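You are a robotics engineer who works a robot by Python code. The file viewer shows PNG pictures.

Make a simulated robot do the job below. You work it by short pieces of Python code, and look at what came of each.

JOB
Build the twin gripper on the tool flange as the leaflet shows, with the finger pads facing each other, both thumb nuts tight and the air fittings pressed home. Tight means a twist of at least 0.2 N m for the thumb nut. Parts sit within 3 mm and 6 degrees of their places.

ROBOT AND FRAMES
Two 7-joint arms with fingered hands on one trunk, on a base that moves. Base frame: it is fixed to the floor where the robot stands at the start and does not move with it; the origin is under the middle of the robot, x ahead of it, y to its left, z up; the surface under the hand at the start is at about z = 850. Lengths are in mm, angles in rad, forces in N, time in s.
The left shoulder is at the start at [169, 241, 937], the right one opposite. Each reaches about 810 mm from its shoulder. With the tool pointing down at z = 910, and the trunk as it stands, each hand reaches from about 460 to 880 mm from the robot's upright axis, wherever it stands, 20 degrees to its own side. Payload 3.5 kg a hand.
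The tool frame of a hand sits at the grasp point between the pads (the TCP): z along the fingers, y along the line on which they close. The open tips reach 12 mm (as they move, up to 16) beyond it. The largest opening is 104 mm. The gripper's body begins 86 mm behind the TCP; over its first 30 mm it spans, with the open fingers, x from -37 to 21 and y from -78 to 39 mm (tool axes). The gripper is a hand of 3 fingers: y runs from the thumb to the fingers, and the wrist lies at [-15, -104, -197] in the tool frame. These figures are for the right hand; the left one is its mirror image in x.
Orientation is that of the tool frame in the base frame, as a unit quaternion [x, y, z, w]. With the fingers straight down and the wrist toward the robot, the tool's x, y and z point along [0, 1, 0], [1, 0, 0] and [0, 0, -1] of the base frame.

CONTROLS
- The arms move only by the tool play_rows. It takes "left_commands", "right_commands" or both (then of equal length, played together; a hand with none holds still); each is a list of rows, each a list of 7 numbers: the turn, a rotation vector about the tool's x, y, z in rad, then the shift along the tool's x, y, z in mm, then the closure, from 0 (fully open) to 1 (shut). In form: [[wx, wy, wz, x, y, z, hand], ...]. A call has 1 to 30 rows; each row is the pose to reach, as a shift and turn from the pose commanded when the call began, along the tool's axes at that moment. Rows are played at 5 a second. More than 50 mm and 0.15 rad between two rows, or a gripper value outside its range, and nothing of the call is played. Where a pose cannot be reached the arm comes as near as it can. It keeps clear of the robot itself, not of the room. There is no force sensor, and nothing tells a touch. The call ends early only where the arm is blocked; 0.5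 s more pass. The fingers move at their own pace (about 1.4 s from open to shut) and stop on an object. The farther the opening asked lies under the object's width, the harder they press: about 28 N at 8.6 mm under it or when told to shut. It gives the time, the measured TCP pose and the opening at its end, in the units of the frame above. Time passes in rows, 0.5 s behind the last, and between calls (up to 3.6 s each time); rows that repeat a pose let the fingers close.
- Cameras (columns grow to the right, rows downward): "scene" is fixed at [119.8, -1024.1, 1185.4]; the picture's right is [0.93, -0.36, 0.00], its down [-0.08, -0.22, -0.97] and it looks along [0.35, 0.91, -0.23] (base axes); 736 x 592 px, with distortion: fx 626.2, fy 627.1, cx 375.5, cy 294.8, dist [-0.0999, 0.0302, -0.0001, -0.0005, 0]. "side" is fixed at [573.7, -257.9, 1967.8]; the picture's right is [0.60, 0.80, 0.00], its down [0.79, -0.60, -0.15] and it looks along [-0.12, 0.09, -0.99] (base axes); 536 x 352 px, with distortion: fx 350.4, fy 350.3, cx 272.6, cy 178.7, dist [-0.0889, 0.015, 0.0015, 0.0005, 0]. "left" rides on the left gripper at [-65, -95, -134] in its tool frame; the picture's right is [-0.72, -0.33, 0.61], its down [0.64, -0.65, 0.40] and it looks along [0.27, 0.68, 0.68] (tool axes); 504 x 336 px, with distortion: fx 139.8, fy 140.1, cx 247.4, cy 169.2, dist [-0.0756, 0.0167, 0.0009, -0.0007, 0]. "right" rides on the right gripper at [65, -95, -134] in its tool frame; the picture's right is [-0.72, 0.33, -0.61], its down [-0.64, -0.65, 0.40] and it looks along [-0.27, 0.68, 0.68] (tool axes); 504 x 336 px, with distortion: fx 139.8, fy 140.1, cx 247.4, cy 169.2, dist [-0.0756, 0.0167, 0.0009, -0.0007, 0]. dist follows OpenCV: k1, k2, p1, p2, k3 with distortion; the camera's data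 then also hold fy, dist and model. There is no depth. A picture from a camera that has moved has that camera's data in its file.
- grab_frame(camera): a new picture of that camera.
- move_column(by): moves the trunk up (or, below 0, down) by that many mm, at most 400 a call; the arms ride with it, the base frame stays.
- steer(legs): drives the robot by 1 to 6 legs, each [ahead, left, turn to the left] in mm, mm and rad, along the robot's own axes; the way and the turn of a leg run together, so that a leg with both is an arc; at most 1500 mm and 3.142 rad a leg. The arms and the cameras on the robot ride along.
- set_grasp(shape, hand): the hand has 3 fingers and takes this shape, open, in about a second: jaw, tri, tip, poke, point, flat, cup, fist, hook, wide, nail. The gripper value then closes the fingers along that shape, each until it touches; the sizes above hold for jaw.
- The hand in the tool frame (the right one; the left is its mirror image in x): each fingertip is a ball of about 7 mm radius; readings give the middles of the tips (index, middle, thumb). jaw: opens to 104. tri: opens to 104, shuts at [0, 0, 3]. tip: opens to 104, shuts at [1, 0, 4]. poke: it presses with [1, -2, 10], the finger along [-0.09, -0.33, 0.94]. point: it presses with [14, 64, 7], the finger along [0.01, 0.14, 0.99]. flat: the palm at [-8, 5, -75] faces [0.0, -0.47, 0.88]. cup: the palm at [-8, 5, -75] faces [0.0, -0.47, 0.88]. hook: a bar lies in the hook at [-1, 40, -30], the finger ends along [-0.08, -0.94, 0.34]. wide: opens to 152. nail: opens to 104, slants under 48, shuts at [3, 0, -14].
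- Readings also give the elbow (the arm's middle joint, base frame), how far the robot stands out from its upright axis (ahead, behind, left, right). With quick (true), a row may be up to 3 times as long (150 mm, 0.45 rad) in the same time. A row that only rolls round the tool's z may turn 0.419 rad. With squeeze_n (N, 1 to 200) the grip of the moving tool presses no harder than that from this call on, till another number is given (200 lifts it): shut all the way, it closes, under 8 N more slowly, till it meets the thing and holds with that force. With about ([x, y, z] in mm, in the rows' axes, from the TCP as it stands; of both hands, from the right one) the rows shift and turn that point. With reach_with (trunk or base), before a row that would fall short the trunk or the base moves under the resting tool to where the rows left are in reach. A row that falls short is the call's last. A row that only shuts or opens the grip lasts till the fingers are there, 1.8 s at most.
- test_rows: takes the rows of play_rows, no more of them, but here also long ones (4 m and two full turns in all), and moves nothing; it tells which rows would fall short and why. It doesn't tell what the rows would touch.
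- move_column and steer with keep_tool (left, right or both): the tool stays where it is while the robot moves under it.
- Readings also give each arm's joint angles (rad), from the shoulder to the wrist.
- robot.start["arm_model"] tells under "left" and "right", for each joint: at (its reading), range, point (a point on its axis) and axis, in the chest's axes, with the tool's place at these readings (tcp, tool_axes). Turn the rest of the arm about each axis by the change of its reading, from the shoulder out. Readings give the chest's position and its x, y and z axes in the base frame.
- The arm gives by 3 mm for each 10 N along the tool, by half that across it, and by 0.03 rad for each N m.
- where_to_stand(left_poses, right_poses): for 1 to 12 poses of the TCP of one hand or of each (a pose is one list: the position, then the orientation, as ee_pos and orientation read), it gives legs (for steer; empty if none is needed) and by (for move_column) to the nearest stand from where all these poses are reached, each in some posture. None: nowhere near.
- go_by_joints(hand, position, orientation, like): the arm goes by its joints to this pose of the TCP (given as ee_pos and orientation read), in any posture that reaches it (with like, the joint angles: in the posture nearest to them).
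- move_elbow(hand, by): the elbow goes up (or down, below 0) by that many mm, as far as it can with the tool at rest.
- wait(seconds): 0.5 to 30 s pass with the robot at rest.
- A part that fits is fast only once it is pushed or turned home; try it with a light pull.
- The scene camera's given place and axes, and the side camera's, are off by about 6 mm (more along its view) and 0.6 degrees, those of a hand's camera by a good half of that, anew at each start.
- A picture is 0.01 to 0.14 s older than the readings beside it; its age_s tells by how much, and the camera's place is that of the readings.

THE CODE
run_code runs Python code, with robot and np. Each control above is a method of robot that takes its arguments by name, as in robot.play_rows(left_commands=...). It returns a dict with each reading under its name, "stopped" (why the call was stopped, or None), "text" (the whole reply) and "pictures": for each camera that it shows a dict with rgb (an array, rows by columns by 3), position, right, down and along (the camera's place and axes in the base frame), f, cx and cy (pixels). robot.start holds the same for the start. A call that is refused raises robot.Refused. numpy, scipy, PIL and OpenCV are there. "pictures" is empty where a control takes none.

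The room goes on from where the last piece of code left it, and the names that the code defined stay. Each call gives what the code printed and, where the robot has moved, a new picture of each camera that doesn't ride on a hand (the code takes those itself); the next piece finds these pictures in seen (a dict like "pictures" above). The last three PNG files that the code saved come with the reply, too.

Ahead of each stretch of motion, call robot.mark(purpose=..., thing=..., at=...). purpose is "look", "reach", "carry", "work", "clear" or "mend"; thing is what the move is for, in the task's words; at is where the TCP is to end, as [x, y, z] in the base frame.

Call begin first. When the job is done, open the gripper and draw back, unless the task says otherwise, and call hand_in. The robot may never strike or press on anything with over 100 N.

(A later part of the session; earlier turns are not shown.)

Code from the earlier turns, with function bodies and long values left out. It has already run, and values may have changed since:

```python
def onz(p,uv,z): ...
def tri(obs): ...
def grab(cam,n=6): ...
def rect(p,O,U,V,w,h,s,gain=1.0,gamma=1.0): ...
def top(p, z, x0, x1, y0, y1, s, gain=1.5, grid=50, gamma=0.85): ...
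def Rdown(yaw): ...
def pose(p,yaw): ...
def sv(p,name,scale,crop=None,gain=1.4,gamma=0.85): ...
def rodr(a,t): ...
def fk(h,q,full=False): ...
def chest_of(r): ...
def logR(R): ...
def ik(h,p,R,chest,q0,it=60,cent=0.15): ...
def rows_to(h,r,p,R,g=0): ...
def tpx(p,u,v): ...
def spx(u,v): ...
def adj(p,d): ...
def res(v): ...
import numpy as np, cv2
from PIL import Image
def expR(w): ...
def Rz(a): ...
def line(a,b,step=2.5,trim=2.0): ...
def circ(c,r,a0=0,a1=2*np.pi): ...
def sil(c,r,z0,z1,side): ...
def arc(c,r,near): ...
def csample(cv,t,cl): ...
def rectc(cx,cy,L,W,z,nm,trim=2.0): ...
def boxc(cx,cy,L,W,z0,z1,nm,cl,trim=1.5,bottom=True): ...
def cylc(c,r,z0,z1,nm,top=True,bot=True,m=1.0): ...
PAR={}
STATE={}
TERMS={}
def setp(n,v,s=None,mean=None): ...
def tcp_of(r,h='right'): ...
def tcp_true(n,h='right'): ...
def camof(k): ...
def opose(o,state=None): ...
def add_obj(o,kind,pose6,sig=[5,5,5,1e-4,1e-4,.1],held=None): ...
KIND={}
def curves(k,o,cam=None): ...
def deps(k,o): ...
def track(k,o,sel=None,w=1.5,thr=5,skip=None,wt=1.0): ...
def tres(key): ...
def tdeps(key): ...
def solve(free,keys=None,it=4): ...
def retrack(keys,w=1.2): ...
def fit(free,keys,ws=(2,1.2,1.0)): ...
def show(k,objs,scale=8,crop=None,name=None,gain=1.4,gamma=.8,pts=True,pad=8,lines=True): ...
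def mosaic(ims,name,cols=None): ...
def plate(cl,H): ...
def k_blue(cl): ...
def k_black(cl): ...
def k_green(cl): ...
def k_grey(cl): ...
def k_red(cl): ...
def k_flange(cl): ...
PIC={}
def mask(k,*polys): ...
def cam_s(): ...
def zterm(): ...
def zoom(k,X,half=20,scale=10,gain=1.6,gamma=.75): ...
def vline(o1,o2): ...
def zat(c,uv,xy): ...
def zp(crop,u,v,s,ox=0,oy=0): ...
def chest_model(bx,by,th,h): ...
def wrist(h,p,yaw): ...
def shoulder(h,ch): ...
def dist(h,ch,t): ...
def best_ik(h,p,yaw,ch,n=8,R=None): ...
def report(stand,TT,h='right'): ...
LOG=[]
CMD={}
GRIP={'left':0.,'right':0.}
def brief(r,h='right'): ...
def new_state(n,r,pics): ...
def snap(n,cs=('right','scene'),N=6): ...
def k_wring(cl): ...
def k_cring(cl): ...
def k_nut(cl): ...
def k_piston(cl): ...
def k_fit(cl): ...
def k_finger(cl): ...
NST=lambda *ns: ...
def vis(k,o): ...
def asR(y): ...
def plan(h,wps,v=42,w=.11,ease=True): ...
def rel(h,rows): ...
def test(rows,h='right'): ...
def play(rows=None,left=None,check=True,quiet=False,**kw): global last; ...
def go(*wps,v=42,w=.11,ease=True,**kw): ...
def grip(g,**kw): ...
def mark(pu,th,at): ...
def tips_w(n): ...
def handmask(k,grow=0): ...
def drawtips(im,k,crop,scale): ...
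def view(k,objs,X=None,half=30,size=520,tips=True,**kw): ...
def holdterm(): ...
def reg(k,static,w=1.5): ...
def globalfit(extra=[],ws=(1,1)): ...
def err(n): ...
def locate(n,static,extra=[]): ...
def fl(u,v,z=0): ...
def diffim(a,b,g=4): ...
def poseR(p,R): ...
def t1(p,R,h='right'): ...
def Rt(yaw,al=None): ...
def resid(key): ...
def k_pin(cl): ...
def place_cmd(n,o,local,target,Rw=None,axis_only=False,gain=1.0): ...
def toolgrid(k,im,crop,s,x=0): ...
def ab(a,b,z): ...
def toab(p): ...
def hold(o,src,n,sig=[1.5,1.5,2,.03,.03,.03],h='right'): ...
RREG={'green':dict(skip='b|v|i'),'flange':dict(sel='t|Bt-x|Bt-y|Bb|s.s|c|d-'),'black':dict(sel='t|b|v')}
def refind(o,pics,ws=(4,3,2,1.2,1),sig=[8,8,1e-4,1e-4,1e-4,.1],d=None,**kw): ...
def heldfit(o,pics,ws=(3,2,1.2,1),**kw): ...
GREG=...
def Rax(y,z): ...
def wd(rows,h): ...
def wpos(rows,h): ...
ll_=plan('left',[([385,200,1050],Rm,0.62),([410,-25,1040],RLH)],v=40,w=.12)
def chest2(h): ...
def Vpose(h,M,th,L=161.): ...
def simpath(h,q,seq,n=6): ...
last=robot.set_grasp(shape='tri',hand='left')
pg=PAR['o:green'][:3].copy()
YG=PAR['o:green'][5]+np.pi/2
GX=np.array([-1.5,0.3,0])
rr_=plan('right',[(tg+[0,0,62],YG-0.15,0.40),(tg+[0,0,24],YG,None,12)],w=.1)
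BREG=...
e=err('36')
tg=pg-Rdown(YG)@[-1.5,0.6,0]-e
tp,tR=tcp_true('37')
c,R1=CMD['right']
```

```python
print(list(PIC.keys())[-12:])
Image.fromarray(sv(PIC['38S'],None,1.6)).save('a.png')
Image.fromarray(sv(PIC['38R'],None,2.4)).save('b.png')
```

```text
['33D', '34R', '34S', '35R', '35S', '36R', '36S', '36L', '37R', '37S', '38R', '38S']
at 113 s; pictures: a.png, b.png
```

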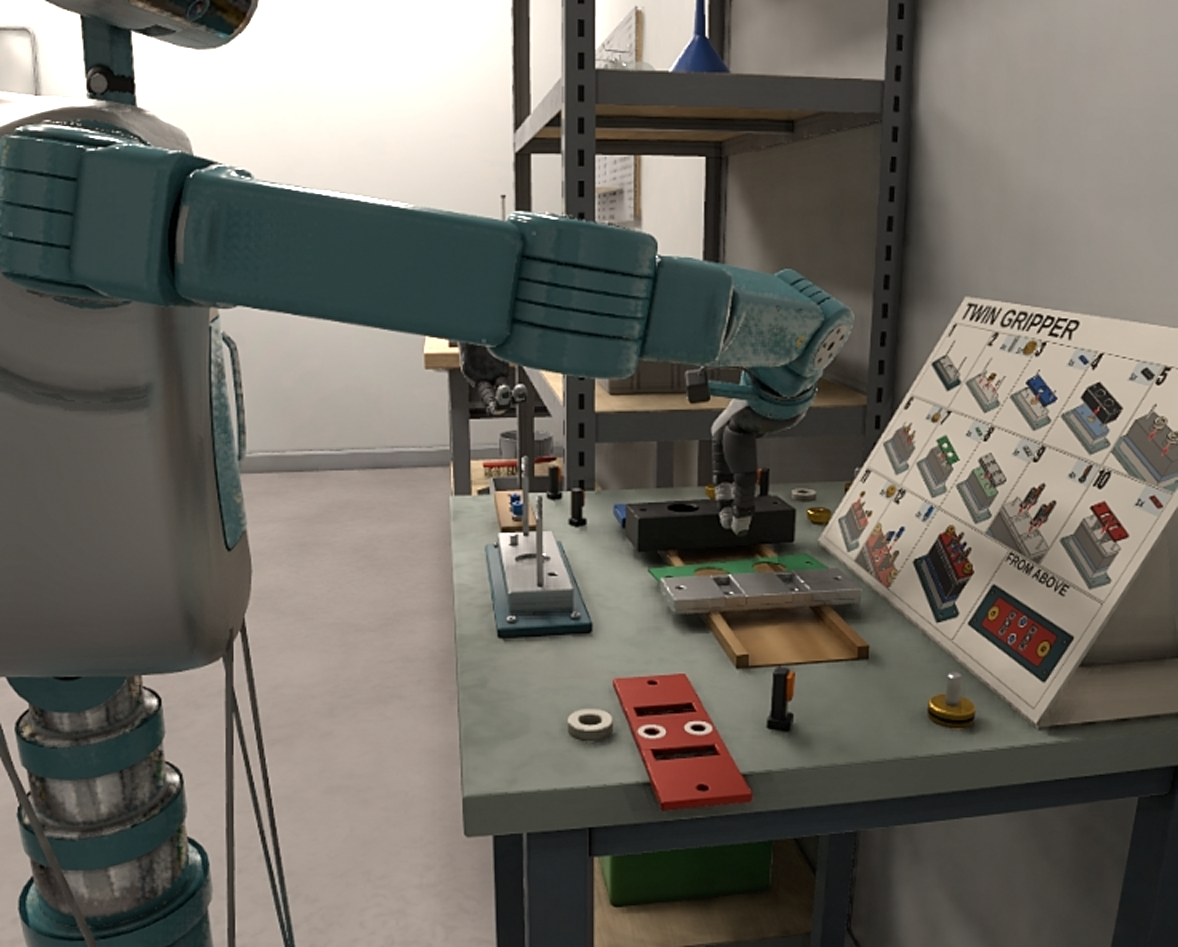

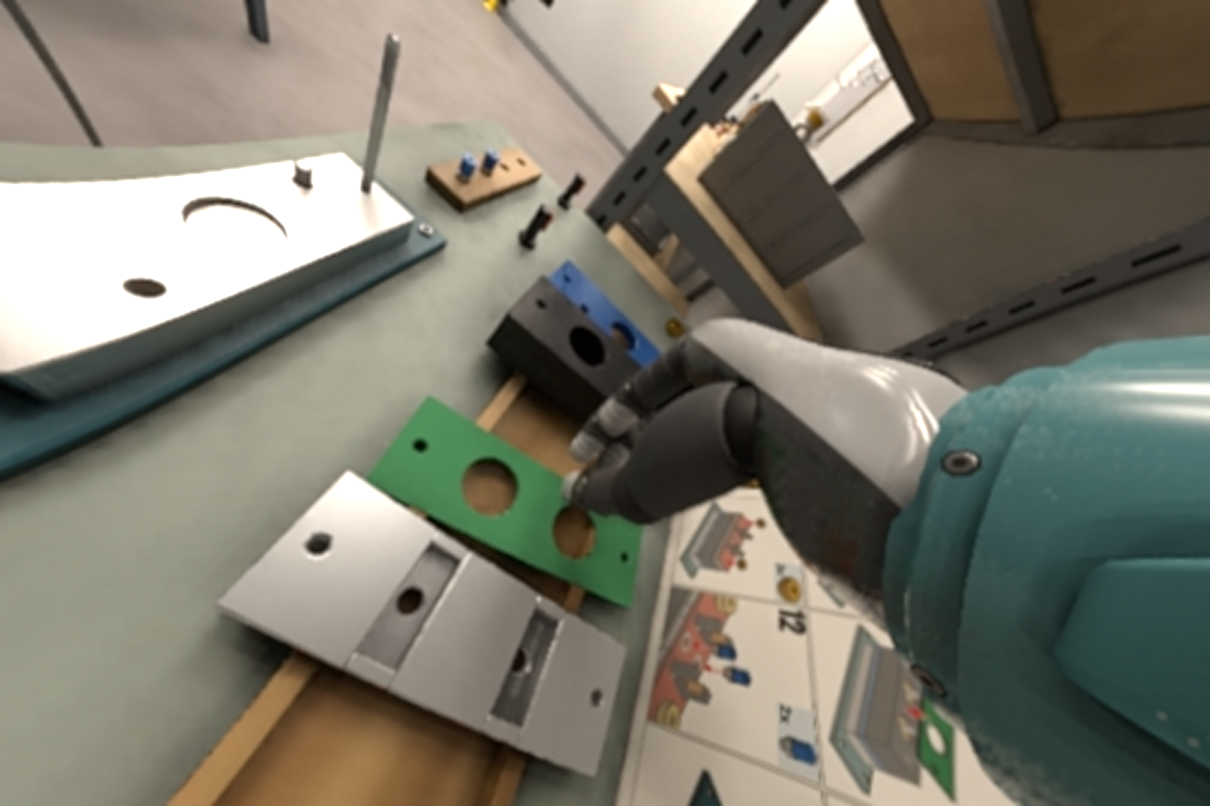

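```python
print(RREG,BREG,GREG)
for k in [k for k in TERMS if k[1]=='hgr']: del TERMS[k]
print(PAR['o:green'],PAR['o:grey'])
print('n:38:right' in PAR, PAR.get('n:38:right'))
im1=show('38R',['green','grey','black'],scale=900,pts=False); im2=show('38S',['green','grey','black'],scale=900,pts=False)
mosaic([im1,im2],'a.png',1)
```

```text
{'green': {'skip': 'b|v|i'}, 'flange': {'sel': 't|Bt-x|Bt-y|Bb|s.s|c|d-'}, 'black': {'sel': 't|b|v'}} {'black': {'sel': 't|b|v'}, 'flange': {'sel': 't|Bt-x|Bt-y|Bb|s.s|c|d-'}, 'grey': {'skip': 'b|v|i'}, 'green': {'skip': 'b|v|i'}} {'green': {'skip': 'b|v|i'}, 'black': {'sel': 't|b|v'}, 'blue': {'sel': 't-x|h-|d-'}, 'grey': {'skip': 'b|v|i'}, 'flange': {'sel': 'Bt-y|Bt\\+x|t-y'}}
[ 577.65  -213.528  866.428    0.       0.      -0.224] [ 558.017 -293.7    877.389    0.       0.      -0.214]
True [-0.448  0.796  0.21   0.001  0.002  0.   ]
at 113 s; pictures: a.png
```

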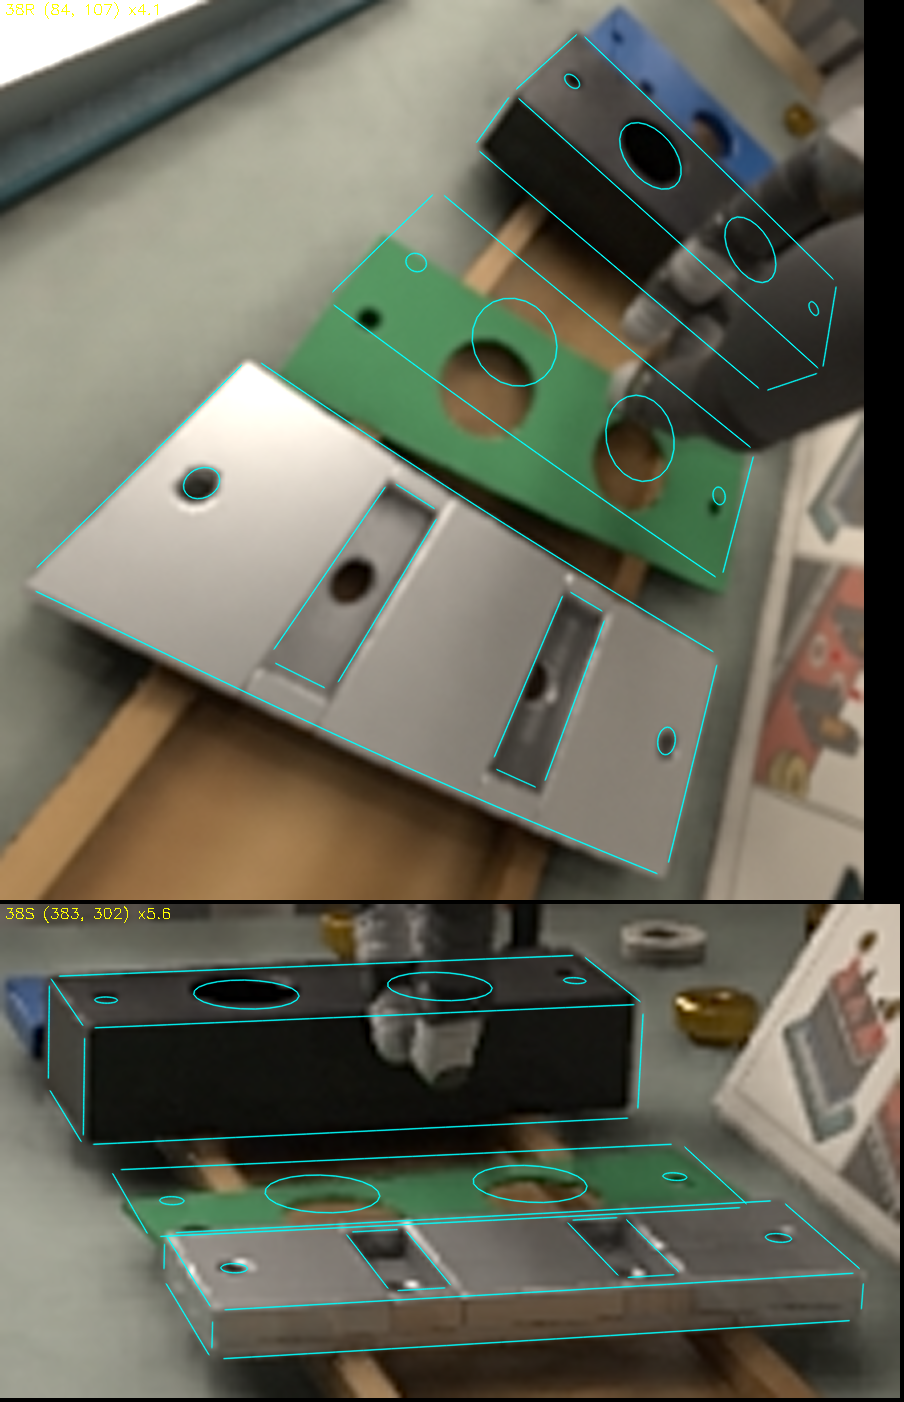

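```python
cam=camof('38R')
s=4.11
def pp(u,v): return onz(cam,np.array([84+(u+.5)/s-.5,107+(v+.5)/s-.5]),866.4)
A=np.ravel(pp(370,319));B_=np.ravel(pp(716,507)); print(A,B_,np.linalg.norm(A-B_))
c=(A+B_)/2; yaw=np.arctan2(B_[1]-A[1],B_[0]-A[0])
PAR['o:green'][:2]=c[:2]; PAR['o:green'][5]=yaw
locate('38',{k:v for k,v in GREG.items() if k!='green'})
refind('green',['38R'],sel='t\\+y|t\\+x|h|b.$|c') if False else None
print(list(curves('38R','green',cam)[0].keys()))
refind('green',['38R'],skip='i|b$|v|t-y|b[-+][xy]')
mosaic([show('38R',['green','grey'],scale=900),show('38S',['green'],scale=900,pts=False)],'a.png',1)
```

```text
[ 500.773 -221.297  866.4  ] [ 642.585 -233.345  866.4  ] 142.32320671524602
true 38 [ 576.52 -213.    910.31] true-cmd [0.49 2.76 0.51] [ 0.001 -0.003 -0.001] n [-0.5   1.94  0.1 ] sd [0.05 0.04 0.07]
['t+y', 't-x', 't-y', 't+x', 'h+', 'h-', 'c+', 'c-']
green [ 574.982 -227.684  866.428    0.       0.      -0.09 ] [ 610.3 -100.1  866.4] [0.08 0.11 0.   0.   0.   0.  ]
at 113 s; pictures: a.png
```

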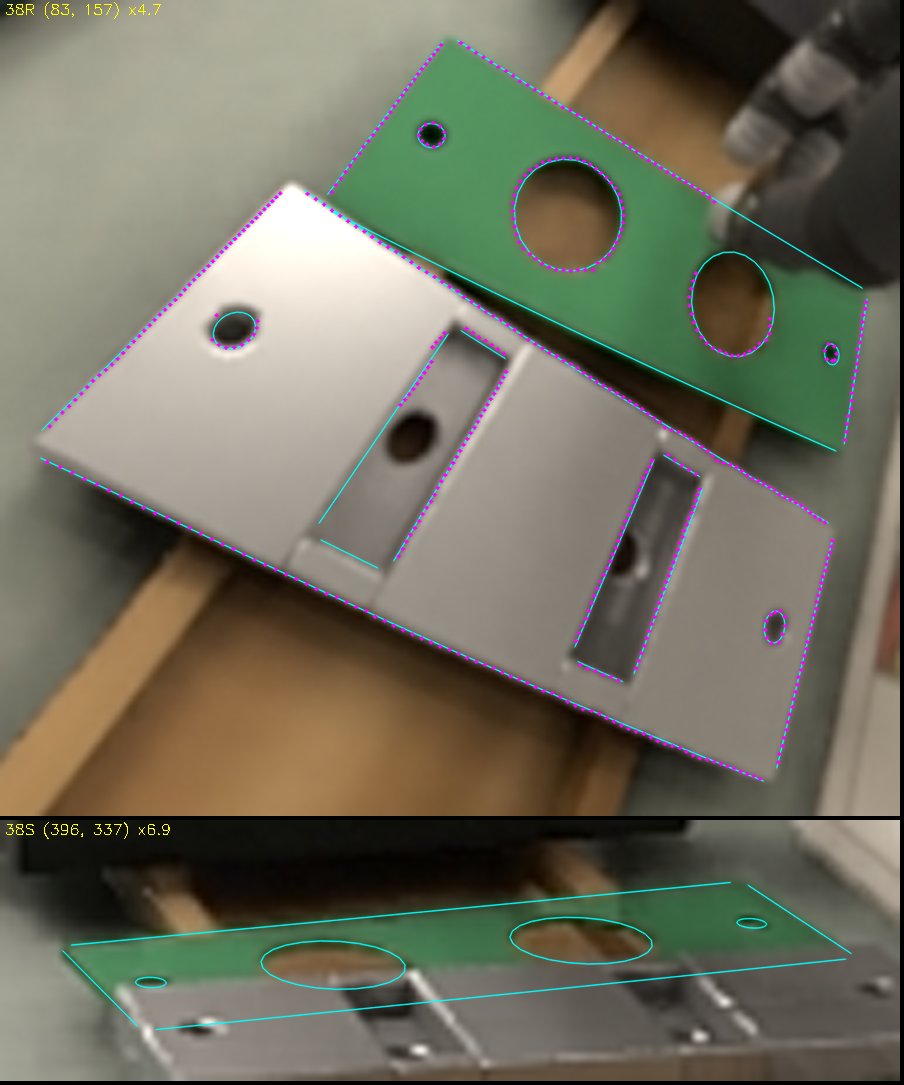

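```python
import time
for c,r in LOG:
    p,R=tcp_of(r,'right')
    T=np.array(r['right_fingertips'],float).reshape(-1,3)
    loc=(T-p)@R if np.abs(T).max()>200 else T
    print('%.1f gap %.1f'%(r['time'],r['right_finger_gap']),loc.round(1).tolist())
print({n:(round(STATE[n].get('time',0),1) if isinstance(STATE[n],dict) else None) for n in STATE})
print(STATE['38'].keys())
```

```text
12.9 gap 32.9 [[0.6, 21.5, 3.9], [-9.0, -3.8, -47.0], [-0.2, -24.0, 3.2]]
15.1 gap 18.7 [[-1.1, 16.2, 4.2], [-9.0, -3.8, -47.0], [-0.1, -18.0, 3.1]]
16.0 gap 18.7 [[-1.1, 16.2, 4.2], [-9.0, -3.8, -47.0], [-0.1, -18.0, 3.1]]
17.5 gap 4.2 [[0.8, 8.3, 3.7], [-8.9, -3.1, -51.8], [0.5, -8.1, 3.2]]
19.8 gap 0.0 [[2.1, 2.4, 4.0], [-8.9, -3.1, -51.8], [-0.3, -7.0, 3.5]]
26.9 gap 19.8 [[0.0, 16.0, 3.9], [-8.9, -2.6, -47.1], [-0.8, -17.3, 3.2]]
28.4 gap 6.0 [[0.9, 8.5, 4.0], [-9.1, -3.3, -51.8], [0.5, -8.9, 2.3]]
30.3 gap 6.1 [[0.9, 8.5, 4.0], [-8.0, -2.4, -55.9], [0.0, -9.3, 2.8]]
33.4 gap 0.1 [[1.5, 4.4, 4.0], [-9.3, -1.2, -58.3], [-1.2, -6.1, 2.7]]
38.4 gap 0.1 [[1.5, 4.4, 4.0], [-9.3, -1.2, -58.3], [-1.2, -6.1, 2.7]]
41.5 gap 12.9 [[9.0, 14.3, 4.5], [-8.9, 13.9, 4.4], [-0.5, -15.2, 3.2]]
42.8 gap 14.0 [[9.0, 14.3, 4.5], [-8.9, 13.9, 4.4], [-0.5, -15.2, 3.2]]
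43.7 gap 14.8 [[9.0, 14.3, 4.5], [-8.9, 13.9, 4.4], [-0.5, -15.2, 3.2]]
45.2 gap 0.0 [[8.7, 4.2, 3.3], [-9.0, 1.5, 2.7], [0.0, -4.8, 1.7]]
46.0 gap 0.0 [[8.4, 1.4, 3.0], [-9.0, 1.5, 2.7], [-0.4, -3.3, 1.4]]
47.1 gap 21.0 [[8.9, 19.6, 3.9], [-9.3, 19.4, 4.4], [0.1, -18.2, 3.3]]
48.3 gap 20.4 [[9.3, 17.1, 3.3], [-9.1, 17.4, 4.2], [0.1, -18.2, 3.3]]
51.7 gap 17.4 [[3.0, 14.9, -13.7], [-8.9, -4.3, -47.4], [2.2, -16.6, -14.3]]
53.5 gap 17.0 [[2.8, 15.2, -13.3], [-8.9, -4.3, -47.4], [1.9, -16.6, -15.0]]
54.6 gap 6.5 [[4.1, 7.7, -14.1], [-8.7, -3.3, -49.4], [2.2, -12.7, -16.5]]
55.5 gap 3.2 [[3.9, 7.1, -12.8], [-8.9, -3.2, -52.6], [0.9, -11.3, -16.6]]
60.1 gap 2.1 [[3.9, 7.1, -12.8], [-8.9, -3.2, -52.6], [2.9, -11.4, -15.5]]
61.7 gap 2.1 [[3.9, 7.1, -12.8], [-8.9, -3.2, -52.6], [2.9, -11.4, -15.5]]
65.4 gap 1.8 [[3.9, 7.1, -12.8], [-9.0, -3.8, -53.1], [3.3, -10.9, -14.9]]
66.3 gap 1.5 [[3.9, 7.1, -12.8], [-9.0, -3.8, -53.1], [3.3, -10.9, -14.9]]
67.6 gap 1.4 [[3.9, 7.1, -12.8], [-9.0, -3.8, -53.1], [3.3, -10.9, -14.9]]
68.5 gap 1.6 [[3.9, 7.1, -12.8], [-9.0, -3.8, -53.1], [3.3, -10.9, -14.9]]
69.7 gap 14.7 [[2.9, 14.3, -13.3], [-8.7, -4.6, -49.3], [2.9, -14.4, -15.7]]
71.5 gap 15.9 [[2.9, 15.2, -14.2], [-8.6, -4.4, -48.2], [2.3, -15.7, -15.2]]
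74.4 gap 68.7 [[9.2, 41.9, 4.4], [-9.0, 42.1, 4.0], [0.4, -42.2, 2.9]]
78.2 gap 63.4 [[8.9, 38.0, 4.0], [-9.4, 38.5, 3.5], [0.5, -39.3, 2.9]]
79.3 gap 58.1 [[8.8, 35.9, 3.7], [-8.9, 35.9, 3.3], [-0.1, -37.4, 2.3]]
80.2 gap 51.9 [[9.4, 30.1, 4.4], [-9.2, 29.9, 3.6], [-0.1, -37.4, 2.3]]
81.5 gap 40.0 [[8.7, 25.9, 3.8], [-8.2, 26.3, 3.6], [-0.6, -31.1, 2.9]]
83.1 gap 39.4 [[8.7, 25.9, 3.8], [-8.6, 25.7, 2.6], [-0.6, -31.1, 2.9]]
84.4 gap 65.5 [[9.1, 40.1, 4.3], [-9.2, 40.7, 3.6], [0.0, -42.9, 3.3]]
85.7 gap 62.2 [[9.7, 39.0, 4.0], [-8.9, 38.4, 3.3], [0.7, -38.2, 3.0]]
86.8 gap 50.7 [[9.1, 31.9, 3.2], [-8.2, 33.4, 3.9], [0.1, -33.3, 3.2]]
88.0 gap 50.2 [[9.1, 31.9, 3.2], [-8.1, 31.9, 4.1], [0.1, -33.8, 3.5]]
92.3 gap 50.1 [[9.1, 31.9, 3.2], [-8.1, 31.9, 4.1], [0.1, -33.8, 3.5]]
93.5 gap 63.8 [[9.3, 39.1, 4.1], [-9.0, 38.5, 3.9], [0.5, -39.5, 2.7]]
94.7 gap 64.9 [[9.3, 39.1, 4.1], [-9.0, 38.5, 3.9], [0.6, -41.8, 3.4]]
98.5 gap 45.8 [[0.1, 28.6, 3.9], [-9.2, -4.9, -46.6], [0.1, -31.0, 3.3]]
101.3 gap 45.8 [[0.1, 28.6, 3.9], [-9.2, -4.9, -46.6], [0.1, -31.0, 3.3]]
108.2 gap 61.6 [[5.4, 37.9, 4.7], [-10.6, 37.8, 4.1], [0.7, -39.5, 2.0]]
109.6 gap 62.3 [[5.4, 37.9, 4.7], [-10.2, 38.7, 4.3], [0.7, -39.5, 2.0]]
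110.9 gap 51.0 [[6.5, 32.4, 4.2], [-11.1, 33.3, 4.5], [0.2, -34.2, 3.1]]
112.4 gap 22.2 [[5.8, 15.7, 3.8], [-11.3, 18.1, 3.8], [0.7, -18.9, 2.9]]
{'0': 0, '1': 0, '2': 0, '3': 0, '4': 0, '5': 0, '6': 0, '7': 0, '8': 0, '9': 0, '10': 0, '11': 0, '12': 0, '13': 0, '14': 0, '15': 0, '16': 0, '17': 0, '18': 0, '19': 0, '20': 0, '21': 0, '22': 0, '23': 0, '24': 0, '25': 0, '26': 0, '27': 0, '28': 0, '29': 0, '30': 0, '31': 0, '32': 0, '33': 0, '34': 0, '35': 0, '36': 0, '37': 0, '38': 0}
dict_keys(['left', 'right', 'r', 'camtcp', 'cmd'])
at 113 s; pictures: none, as the robot has not moved
```

```python
print({n:(STATE[n]['r']['time'],STATE[n]['r']['right_finger_gap']) for n in STATE})
ims=[]
for k in ['36R','37R']:
    ims.append(view(k,[],half=42,size=640,tips=False,gain=1.6))
for k in ['36S','37S']:
    ims.append(view(k,[],half=42,size=640,tips=False,gain=1.6))
mosaic(ims,'a.png',2)
```

```text
{'0': (0.0, 103.7), '1': (5.7, 103.7), '2': (12.9, 32.9), '3': (15.1, 18.7), '4': (17.5, 4.2), '5': (19.8, 0.0), '6': (26.9, 19.8), '7': (28.4, 6.0), '8': (30.3, 6.1), '9': (33.4, 0.1), '10': (41.5, 12.9), '11': (42.8, 14.0), '12': (45.2, 0.0), '13': (46.0, 0.0), '14': (51.7, 17.4), '15': (53.5, 17.0), '16': (54.6, 6.5), '17': (55.5, 3.2), '18': (59.5, 2.4), '19': (60.1, 2.1), '20': (61.7, 2.1), '21': (65.4, 1.8), '22': (66.3, 1.5), '23': (67.6, 1.4), '24': (71.5, 15.9), '25': (74.4, 68.7), '26': (78.2, 63.4), '27': (80.2, 51.9), '28': (81.5, 40.0), '29': (84.4, 65.5), '30': (85.7, 62.2), '31': (88.0, 50.2), '32': (92.3, 50.1), '33': (94.7, 64.9), '34': (98.5, 45.8), '35': (101.3, 45.8), '36': (108.2, 61.6), '37': (109.6, 62.3), '38': (112.4, 22.2)}
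at 113 s; pictures: a.png
```

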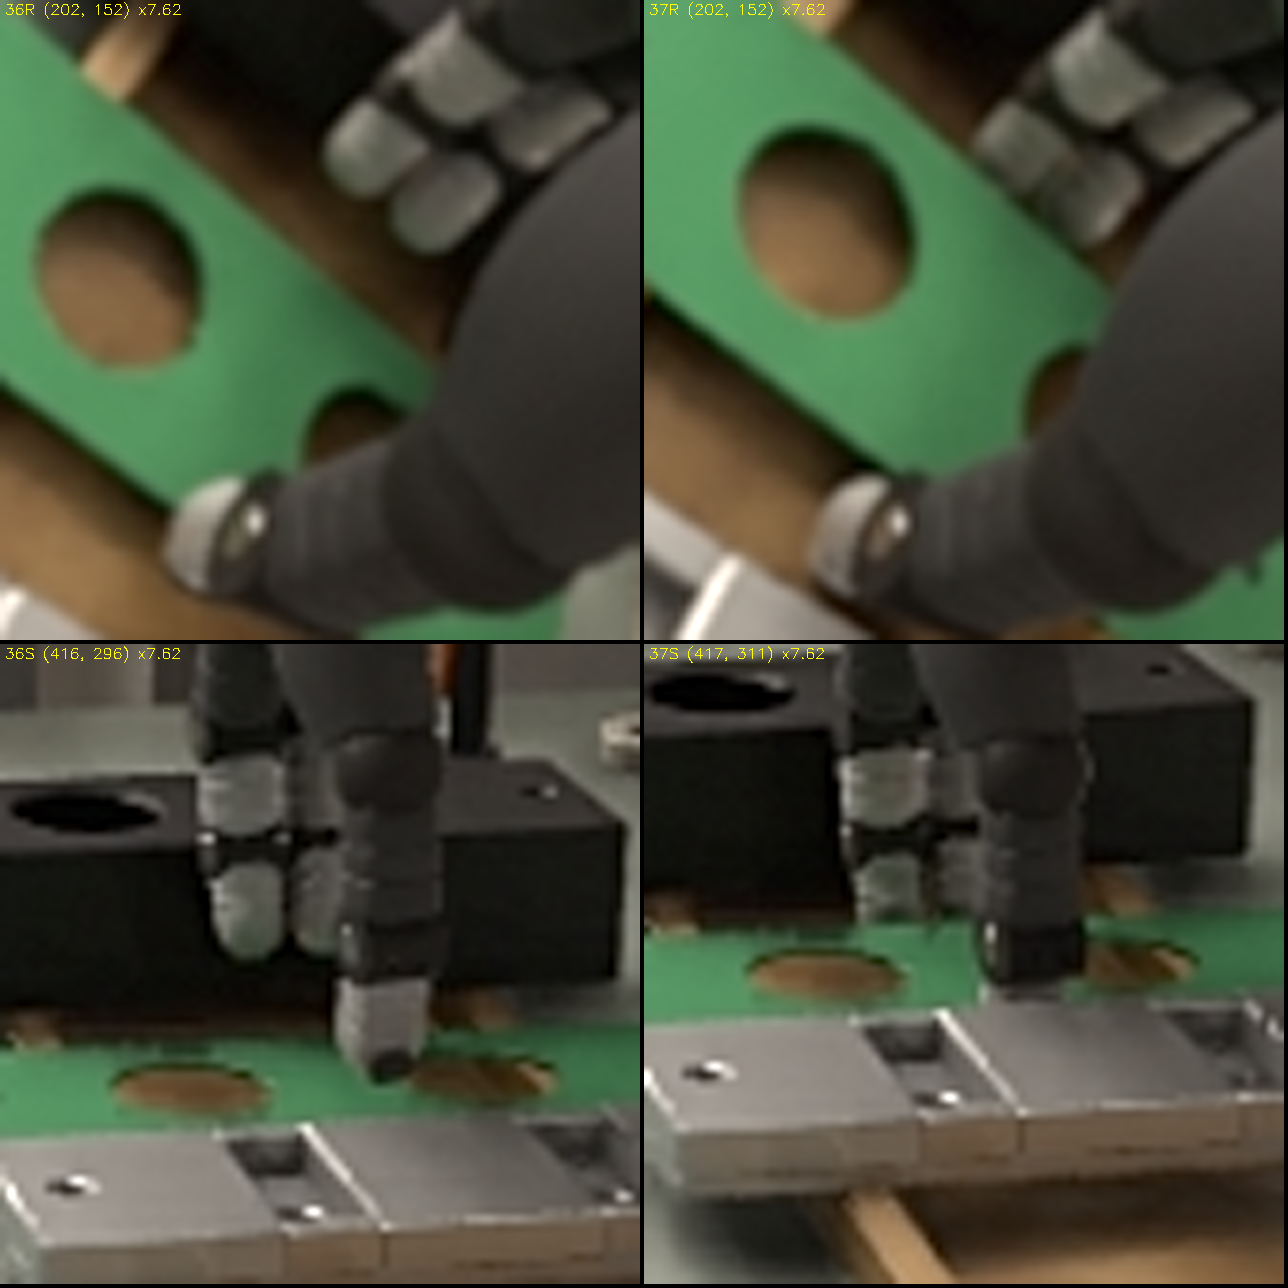

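```python
ims=[]
for k in ['14S','24S','34S']:
    ims.append(view(k,[],half=50,size=500,tips=True,gain=1.8))
for k in ['14R','24R','34R']:
    ims.append(view(k,[],half=50,size=500,tips=True,gain=1.6))
mosaic(ims,'a.png',3)
for n in ['14','24','34']: print(n,tcp_true(n)[0],np.arctan2(tcp_true(n)[1][1,1],tcp_true(n)[1][0,1]))
print(KIND['green'] if 'green' in KIND else KIND.keys()); print({k:v for k,v in PAR.items() if k.startswith('k:') or 'green' in k})
```

```text
14 [442.583 110.378 927.201] 0.2535949113739644
24 [ 381.694 -129.082  990.002] -0.5122419211424128
34 [ 580.01  -205.67   884.807] -0.24057609938257332
(<function k_green at 0x7fbde756ec00>, ['d:plate', 'd:th', 'd:black', 'd:green'])
{'d:green': array([15.945]), 'o:green': array([ 574.982, -227.684,  866.428,    0.   ,    0.   ,   -0.09 ])}
at 113 s; pictures: a.png
```

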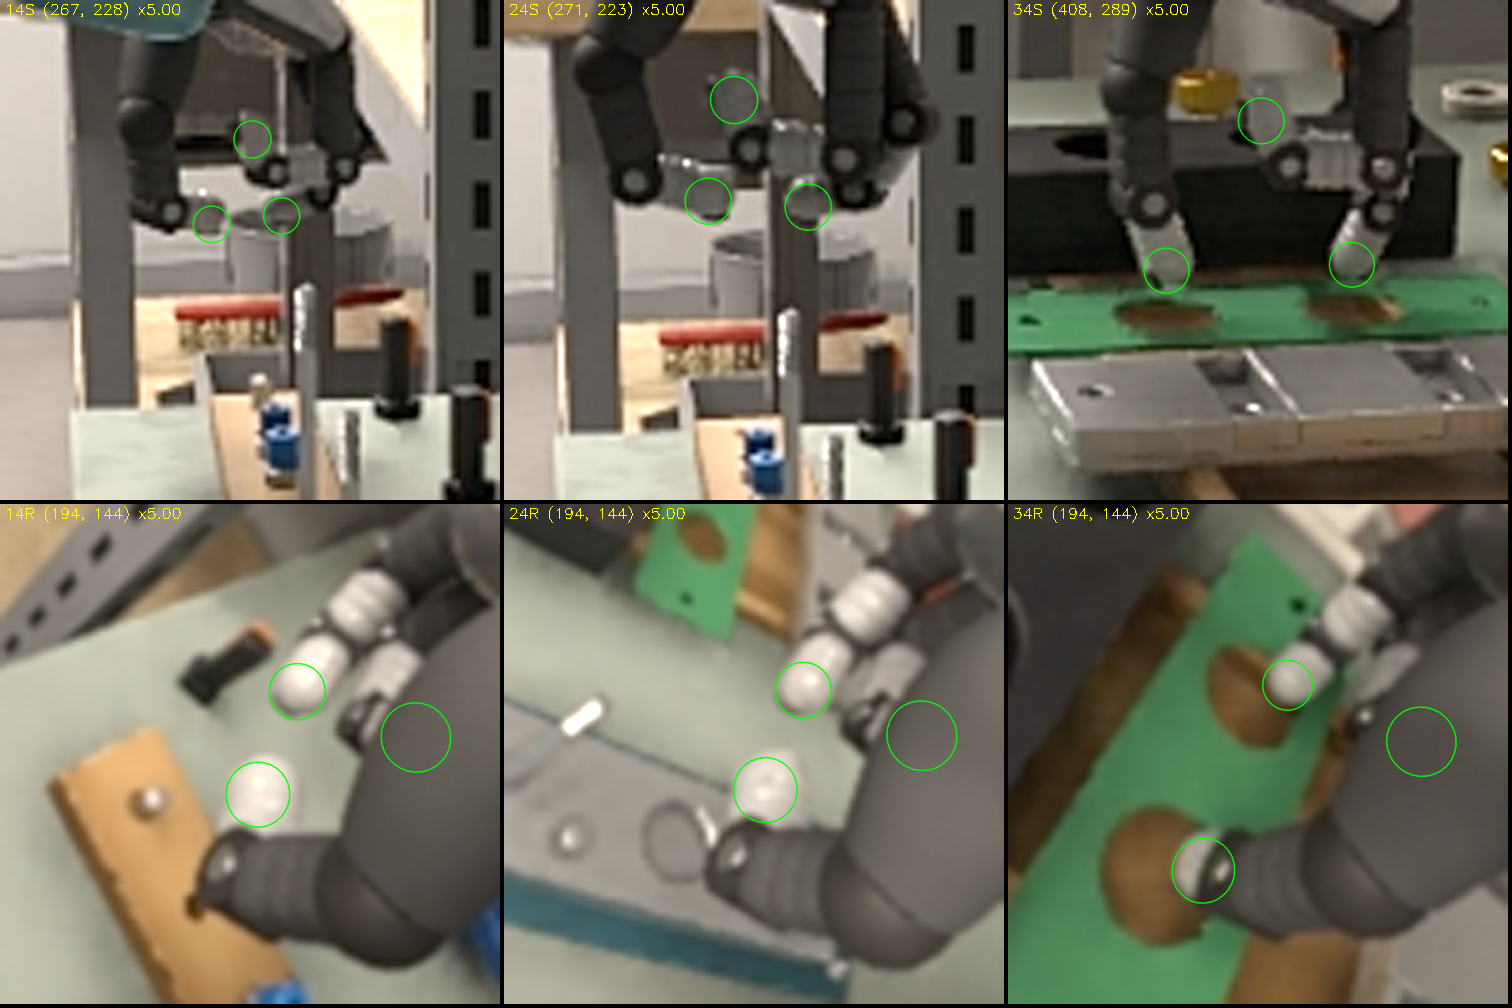

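```python
ims=[]
for k in ['1S','3S','10S','11S','12S','13S']:
    ims.append(view(k,[],half=50,size=500,tips=True,gain=1.8))
mosaic(ims,'a.png',3)
for n in ['1','3','10','11','12']: print(n,tcp_true(n)[0],np.arctan2(tcp_true(n)[1][1,1],tcp_true(n)[1][0,1]))
im=top(camof('38R'),864.6,480,680,-330,-150,4.5,grid=20)
Image.fromarray(im).save('b.png')
Image.fromarray(sv(PIC['38S'],None,8,(430,375,560,430),1.6,.8)).save('c.png')
```

```text
1 [ 471.009 -383.382 1133.822] -0.0011132036285330317
3 [438.22   76.116 897.251] 0.3967834995842471
10 [444.949 111.588 905.755] 0.2995905119785712
11 [443.486 110.713 876.423] 0.2985214349609235
12 [443.26  109.949 876.788] 0.2997123157395782
at 113 s; pictures: a.png, b.png, c.png
```

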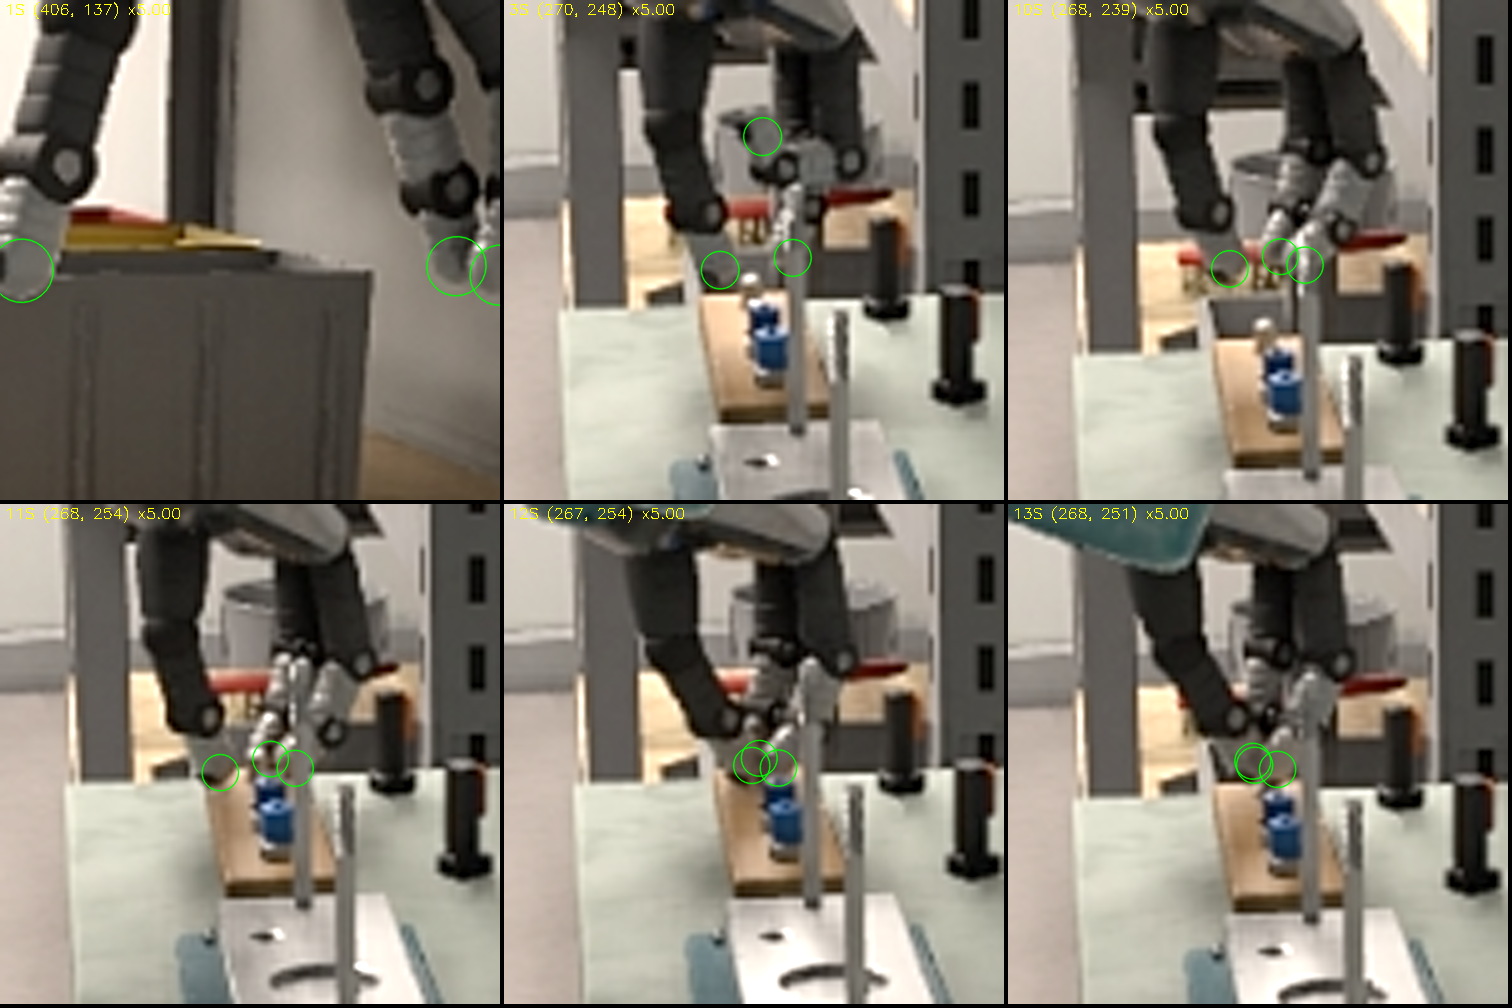

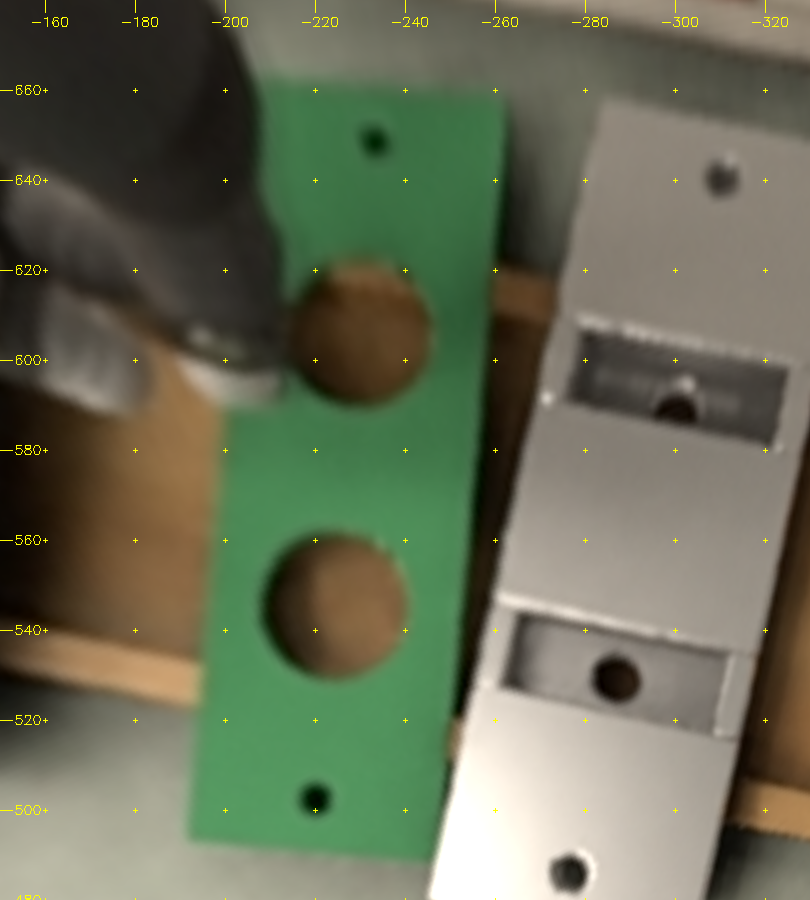

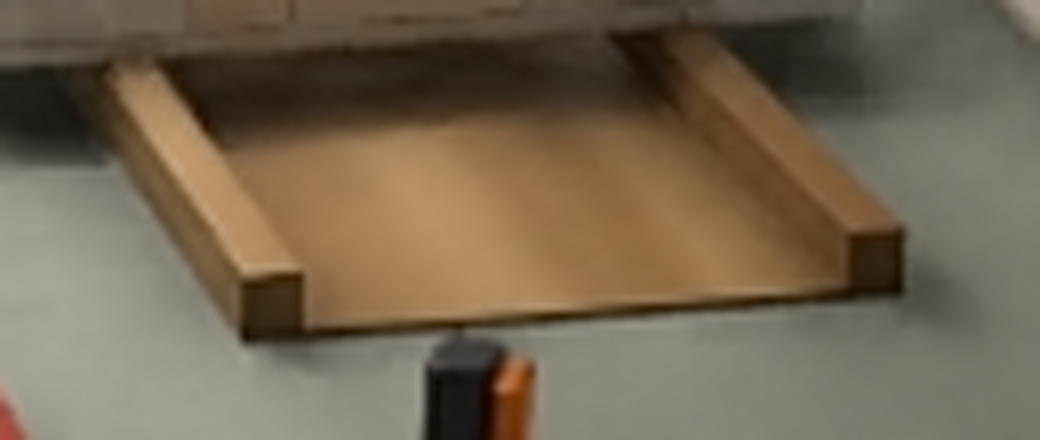

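```python
gy=PAR['o:green'][5]; gc=PAR['o:green'][:3].copy(); gu=np.array([np.cos(gy),np.sin(gy),0])
T=gc+1.2*gu; T[2]=886
mark('mend','green gasket (as a scoop for the fallen dowel pin)',T)
go(((577,-224,928),0.75),w=.14)
last=robot.set_grasp(shape='tip',hand='right'); GRIP['right']=0
go((T-np.array([.5,1.,1.]),gy,0.635),w=.14)
snap('39'); locate('39',GREG)
print(toab(tcp_true('39')[0]))
mosaic([view('39R',['green'],half=60,size=700,pts=False),view('39S',['green'],half=60,size=700,pts=False)],'a.png')
```

```text
t=114.5 stop=None pos=[ 576.3 -222.2  929.8] yaw=0.750 tilt=[0.001 0.002] gap=0.0 tips=[[4.5, 0.3, 4.1], [-11.4, 3.5, 2.8], [-0.8, -6.9, 2.7]]
  q=[1.714, 0.616, -1.798, 1.478, 1.497, -0.705, 0.159] elbow=[311.3, -488.1, 1186.7] chest=[28.8, -98.5, 1194.1] base=[-18.1, -97.9, -0.001]
  read-cmd=[-0.7  1.8  1.8] rot=[ 0.002 -0.001 -0.   ]
  TEXT: right joints allow a turn about the tool's z of: [2.443, -1.047]
t=117.5 stop=None pos=[ 576.4 -227.2  887.4] yaw=-0.089 tilt=[0.    0.009] gap=37.1 tips=[[0.3, 25.5, 3.9], [-9.4, -3.7, -46.6], [0.0, -27.1, 2.7]]
  q=[1.655, 0.497, -1.848, 1.593, 0.836, -1.105, 1.464] elbow=[324.1, -459.0, 1166.9] chest=[30.2, -99.7, 1193.1] base=[-18.1, -97.9, -0.001]
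  read-cmd=[0.7 1.6 2.4] rot=[ 0.009 -0.     0.001]
  TEXT: right joints allow a turn about the tool's z of: [1.571, -0.698]
state 39 est-cmd [0.25 1.79 1.83] [ 0.006 -0.001  0.001]
true 39 [ 575.73 -227.14  886.09] true-cmd [0.05 1.65 1.09] [ 0.006 -0.004  0.001] n [-0.2  -0.14 -0.74] sd [0.04 0.05 0.06]
[610.9 -99.4 886.1]
at 118 s; pictures: scene, side, a.png
```

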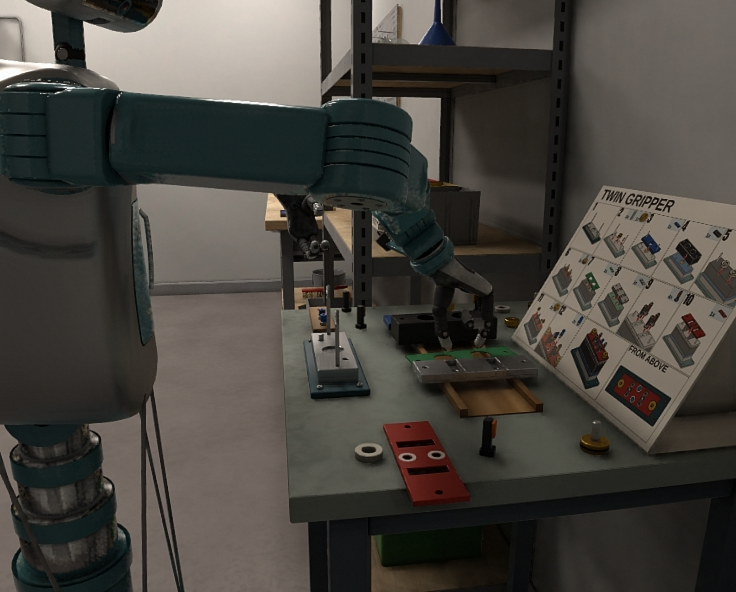

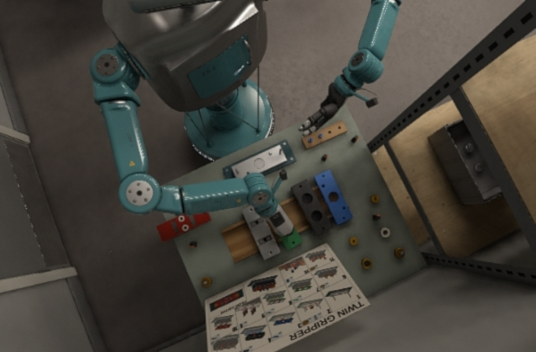

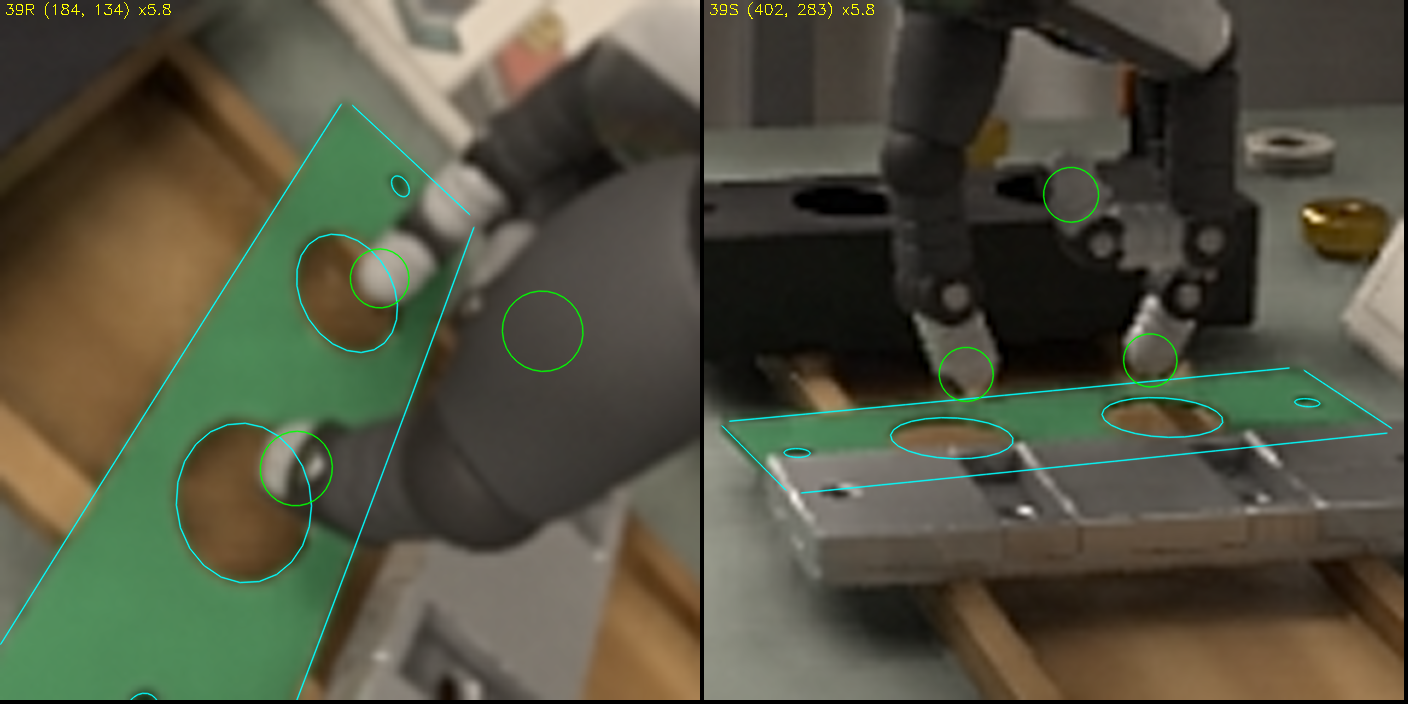

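```python
p=grab('scene',24); PIC['39S']['f32']=p['f32']
tp,tR=tcp_true('39')
# rectified profile in the tool's y-z plane
im=rect(camof('39S'),tp+tR@np.array([0,-50,-40]),tR[:,1],tR[:,2],100,60,13,2.0,0.75).copy()
T_=np.array(last['right_fingertips'],float).reshape(-1,3)
for t,c in zip(T_[[0,2]],[(0,255,0),(0,255,0)]):
    cv2.circle(im,(int((t[1]+50)*13),int((t[2]+40)*13)),7*13,c,1)
for z in range(-30,20,5):
    cv2.line(im,(0,(z+40)*13),(25,(z+40)*13),(255,255,0),1); cv2.putText(im,str(z),(28,(z+40)*13+4),0,.45,(255,255,0),1)
cv2.line(im,(0,40*13),(1300,40*13),(255,255,0),1)
Image.fromarray(im).save('a.png')
```

```text
at 118 s; pictures: a.png
```

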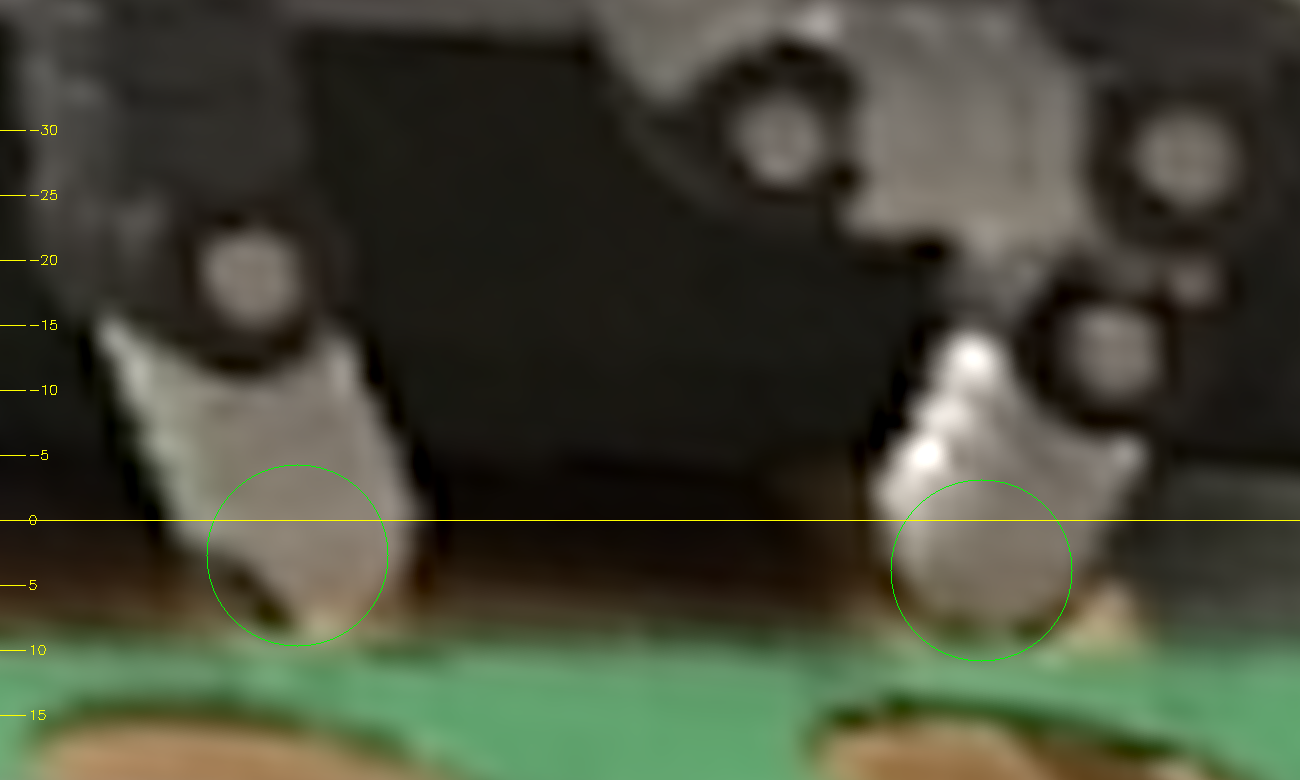

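```python
p0,R0=CMD['right']; T=gc+0.9*gu-np.array([0.05,1.65,0]); T[2]=863.6
mark('mend','green gasket (as a scoop for the fallen dowel pin)',T)
go((T+[0,0,6],gy,None,12),(T,gy,None,4),ease=False)
snap('40'); locate('40',{k:v for k,v in GREG.items()})
play([(T,CMD['right'][1],0.87)]*3,check=False,squeeze_n=8)
snap('41'); locate('41',{k:v for k,v in GREG.items() if k!='green'})
mosaic([view(k,['green'],half=60,size=600,pts=False) for k in ['40R','40S','41R','41S']],'a.png',2)
```

```text
t=118.6 stop=None pos=[ 575.9 -228.3  865.3] yaw=-0.086 tilt=[0.    0.006] gap=37.1 tips=[[0.3, 25.5, 3.9], [-9.4, -3.7, -46.6], [0.0, -27.1, 2.7]]
  q=[1.611, 0.475, -1.876, 1.55, 0.796, -1.063, 1.487] elbow=[326.3, -451.9, 1159.6] chest=[27.2, -99.8, 1197.9] base=[-18.1, -97.9, -0.001]
  read-cmd=[0.1 1.1 1.7] rot=[ 0.006 -0.     0.004]
  TEXT: right joints allow a turn about the tool's z of: [1.571, -0.698]
state 40 est-cmd [-0.29  1.82  1.51] [0.004 0.    0.003]
true 40 [ 575.9  -226.88  864.41] true-cmd [0.07 2.54 0.81] [ 0.004 -0.005  0.003] n [ 0.36  0.71 -0.7 ] sd [0.04 0.05 0.05]
t=120.1 stop=None pos=[ 576.3 -228.3  865.4] yaw=-0.086 tilt=[0.    0.006] gap=20.1 tips=[[1.4, 9.3, 2.5], [-8.1, -4.3, -55.5], [-0.1, -12.2, 1.1]]
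  q=[1.611, 0.476, -1.874, 1.548, 0.798, -1.061, 1.485] elbow=[326.3, -451.9, 1159.6] chest=[27.4, -99.8, 1197.8] base=[-18.1, -97.9, -0.001]
  read-cmd=[0.5 1.1 1.8] rot=[ 0.006 -0.     0.004]
  TEXT: right joints allow a turn about the tool's z of: [1.571, -0.698]
state 41 est-cmd [0.12 1.82 1.64] [0.004 0.    0.003]
true 41 [ 576.43 -226.8   864.33] true-cmd [0.6  2.61 0.73] [ 0.004 -0.004  0.004] n [ 0.48  0.79 -0.91] sd [0.05 0.06 0.06]
at 120 s; pictures: scene, side, a.png
```

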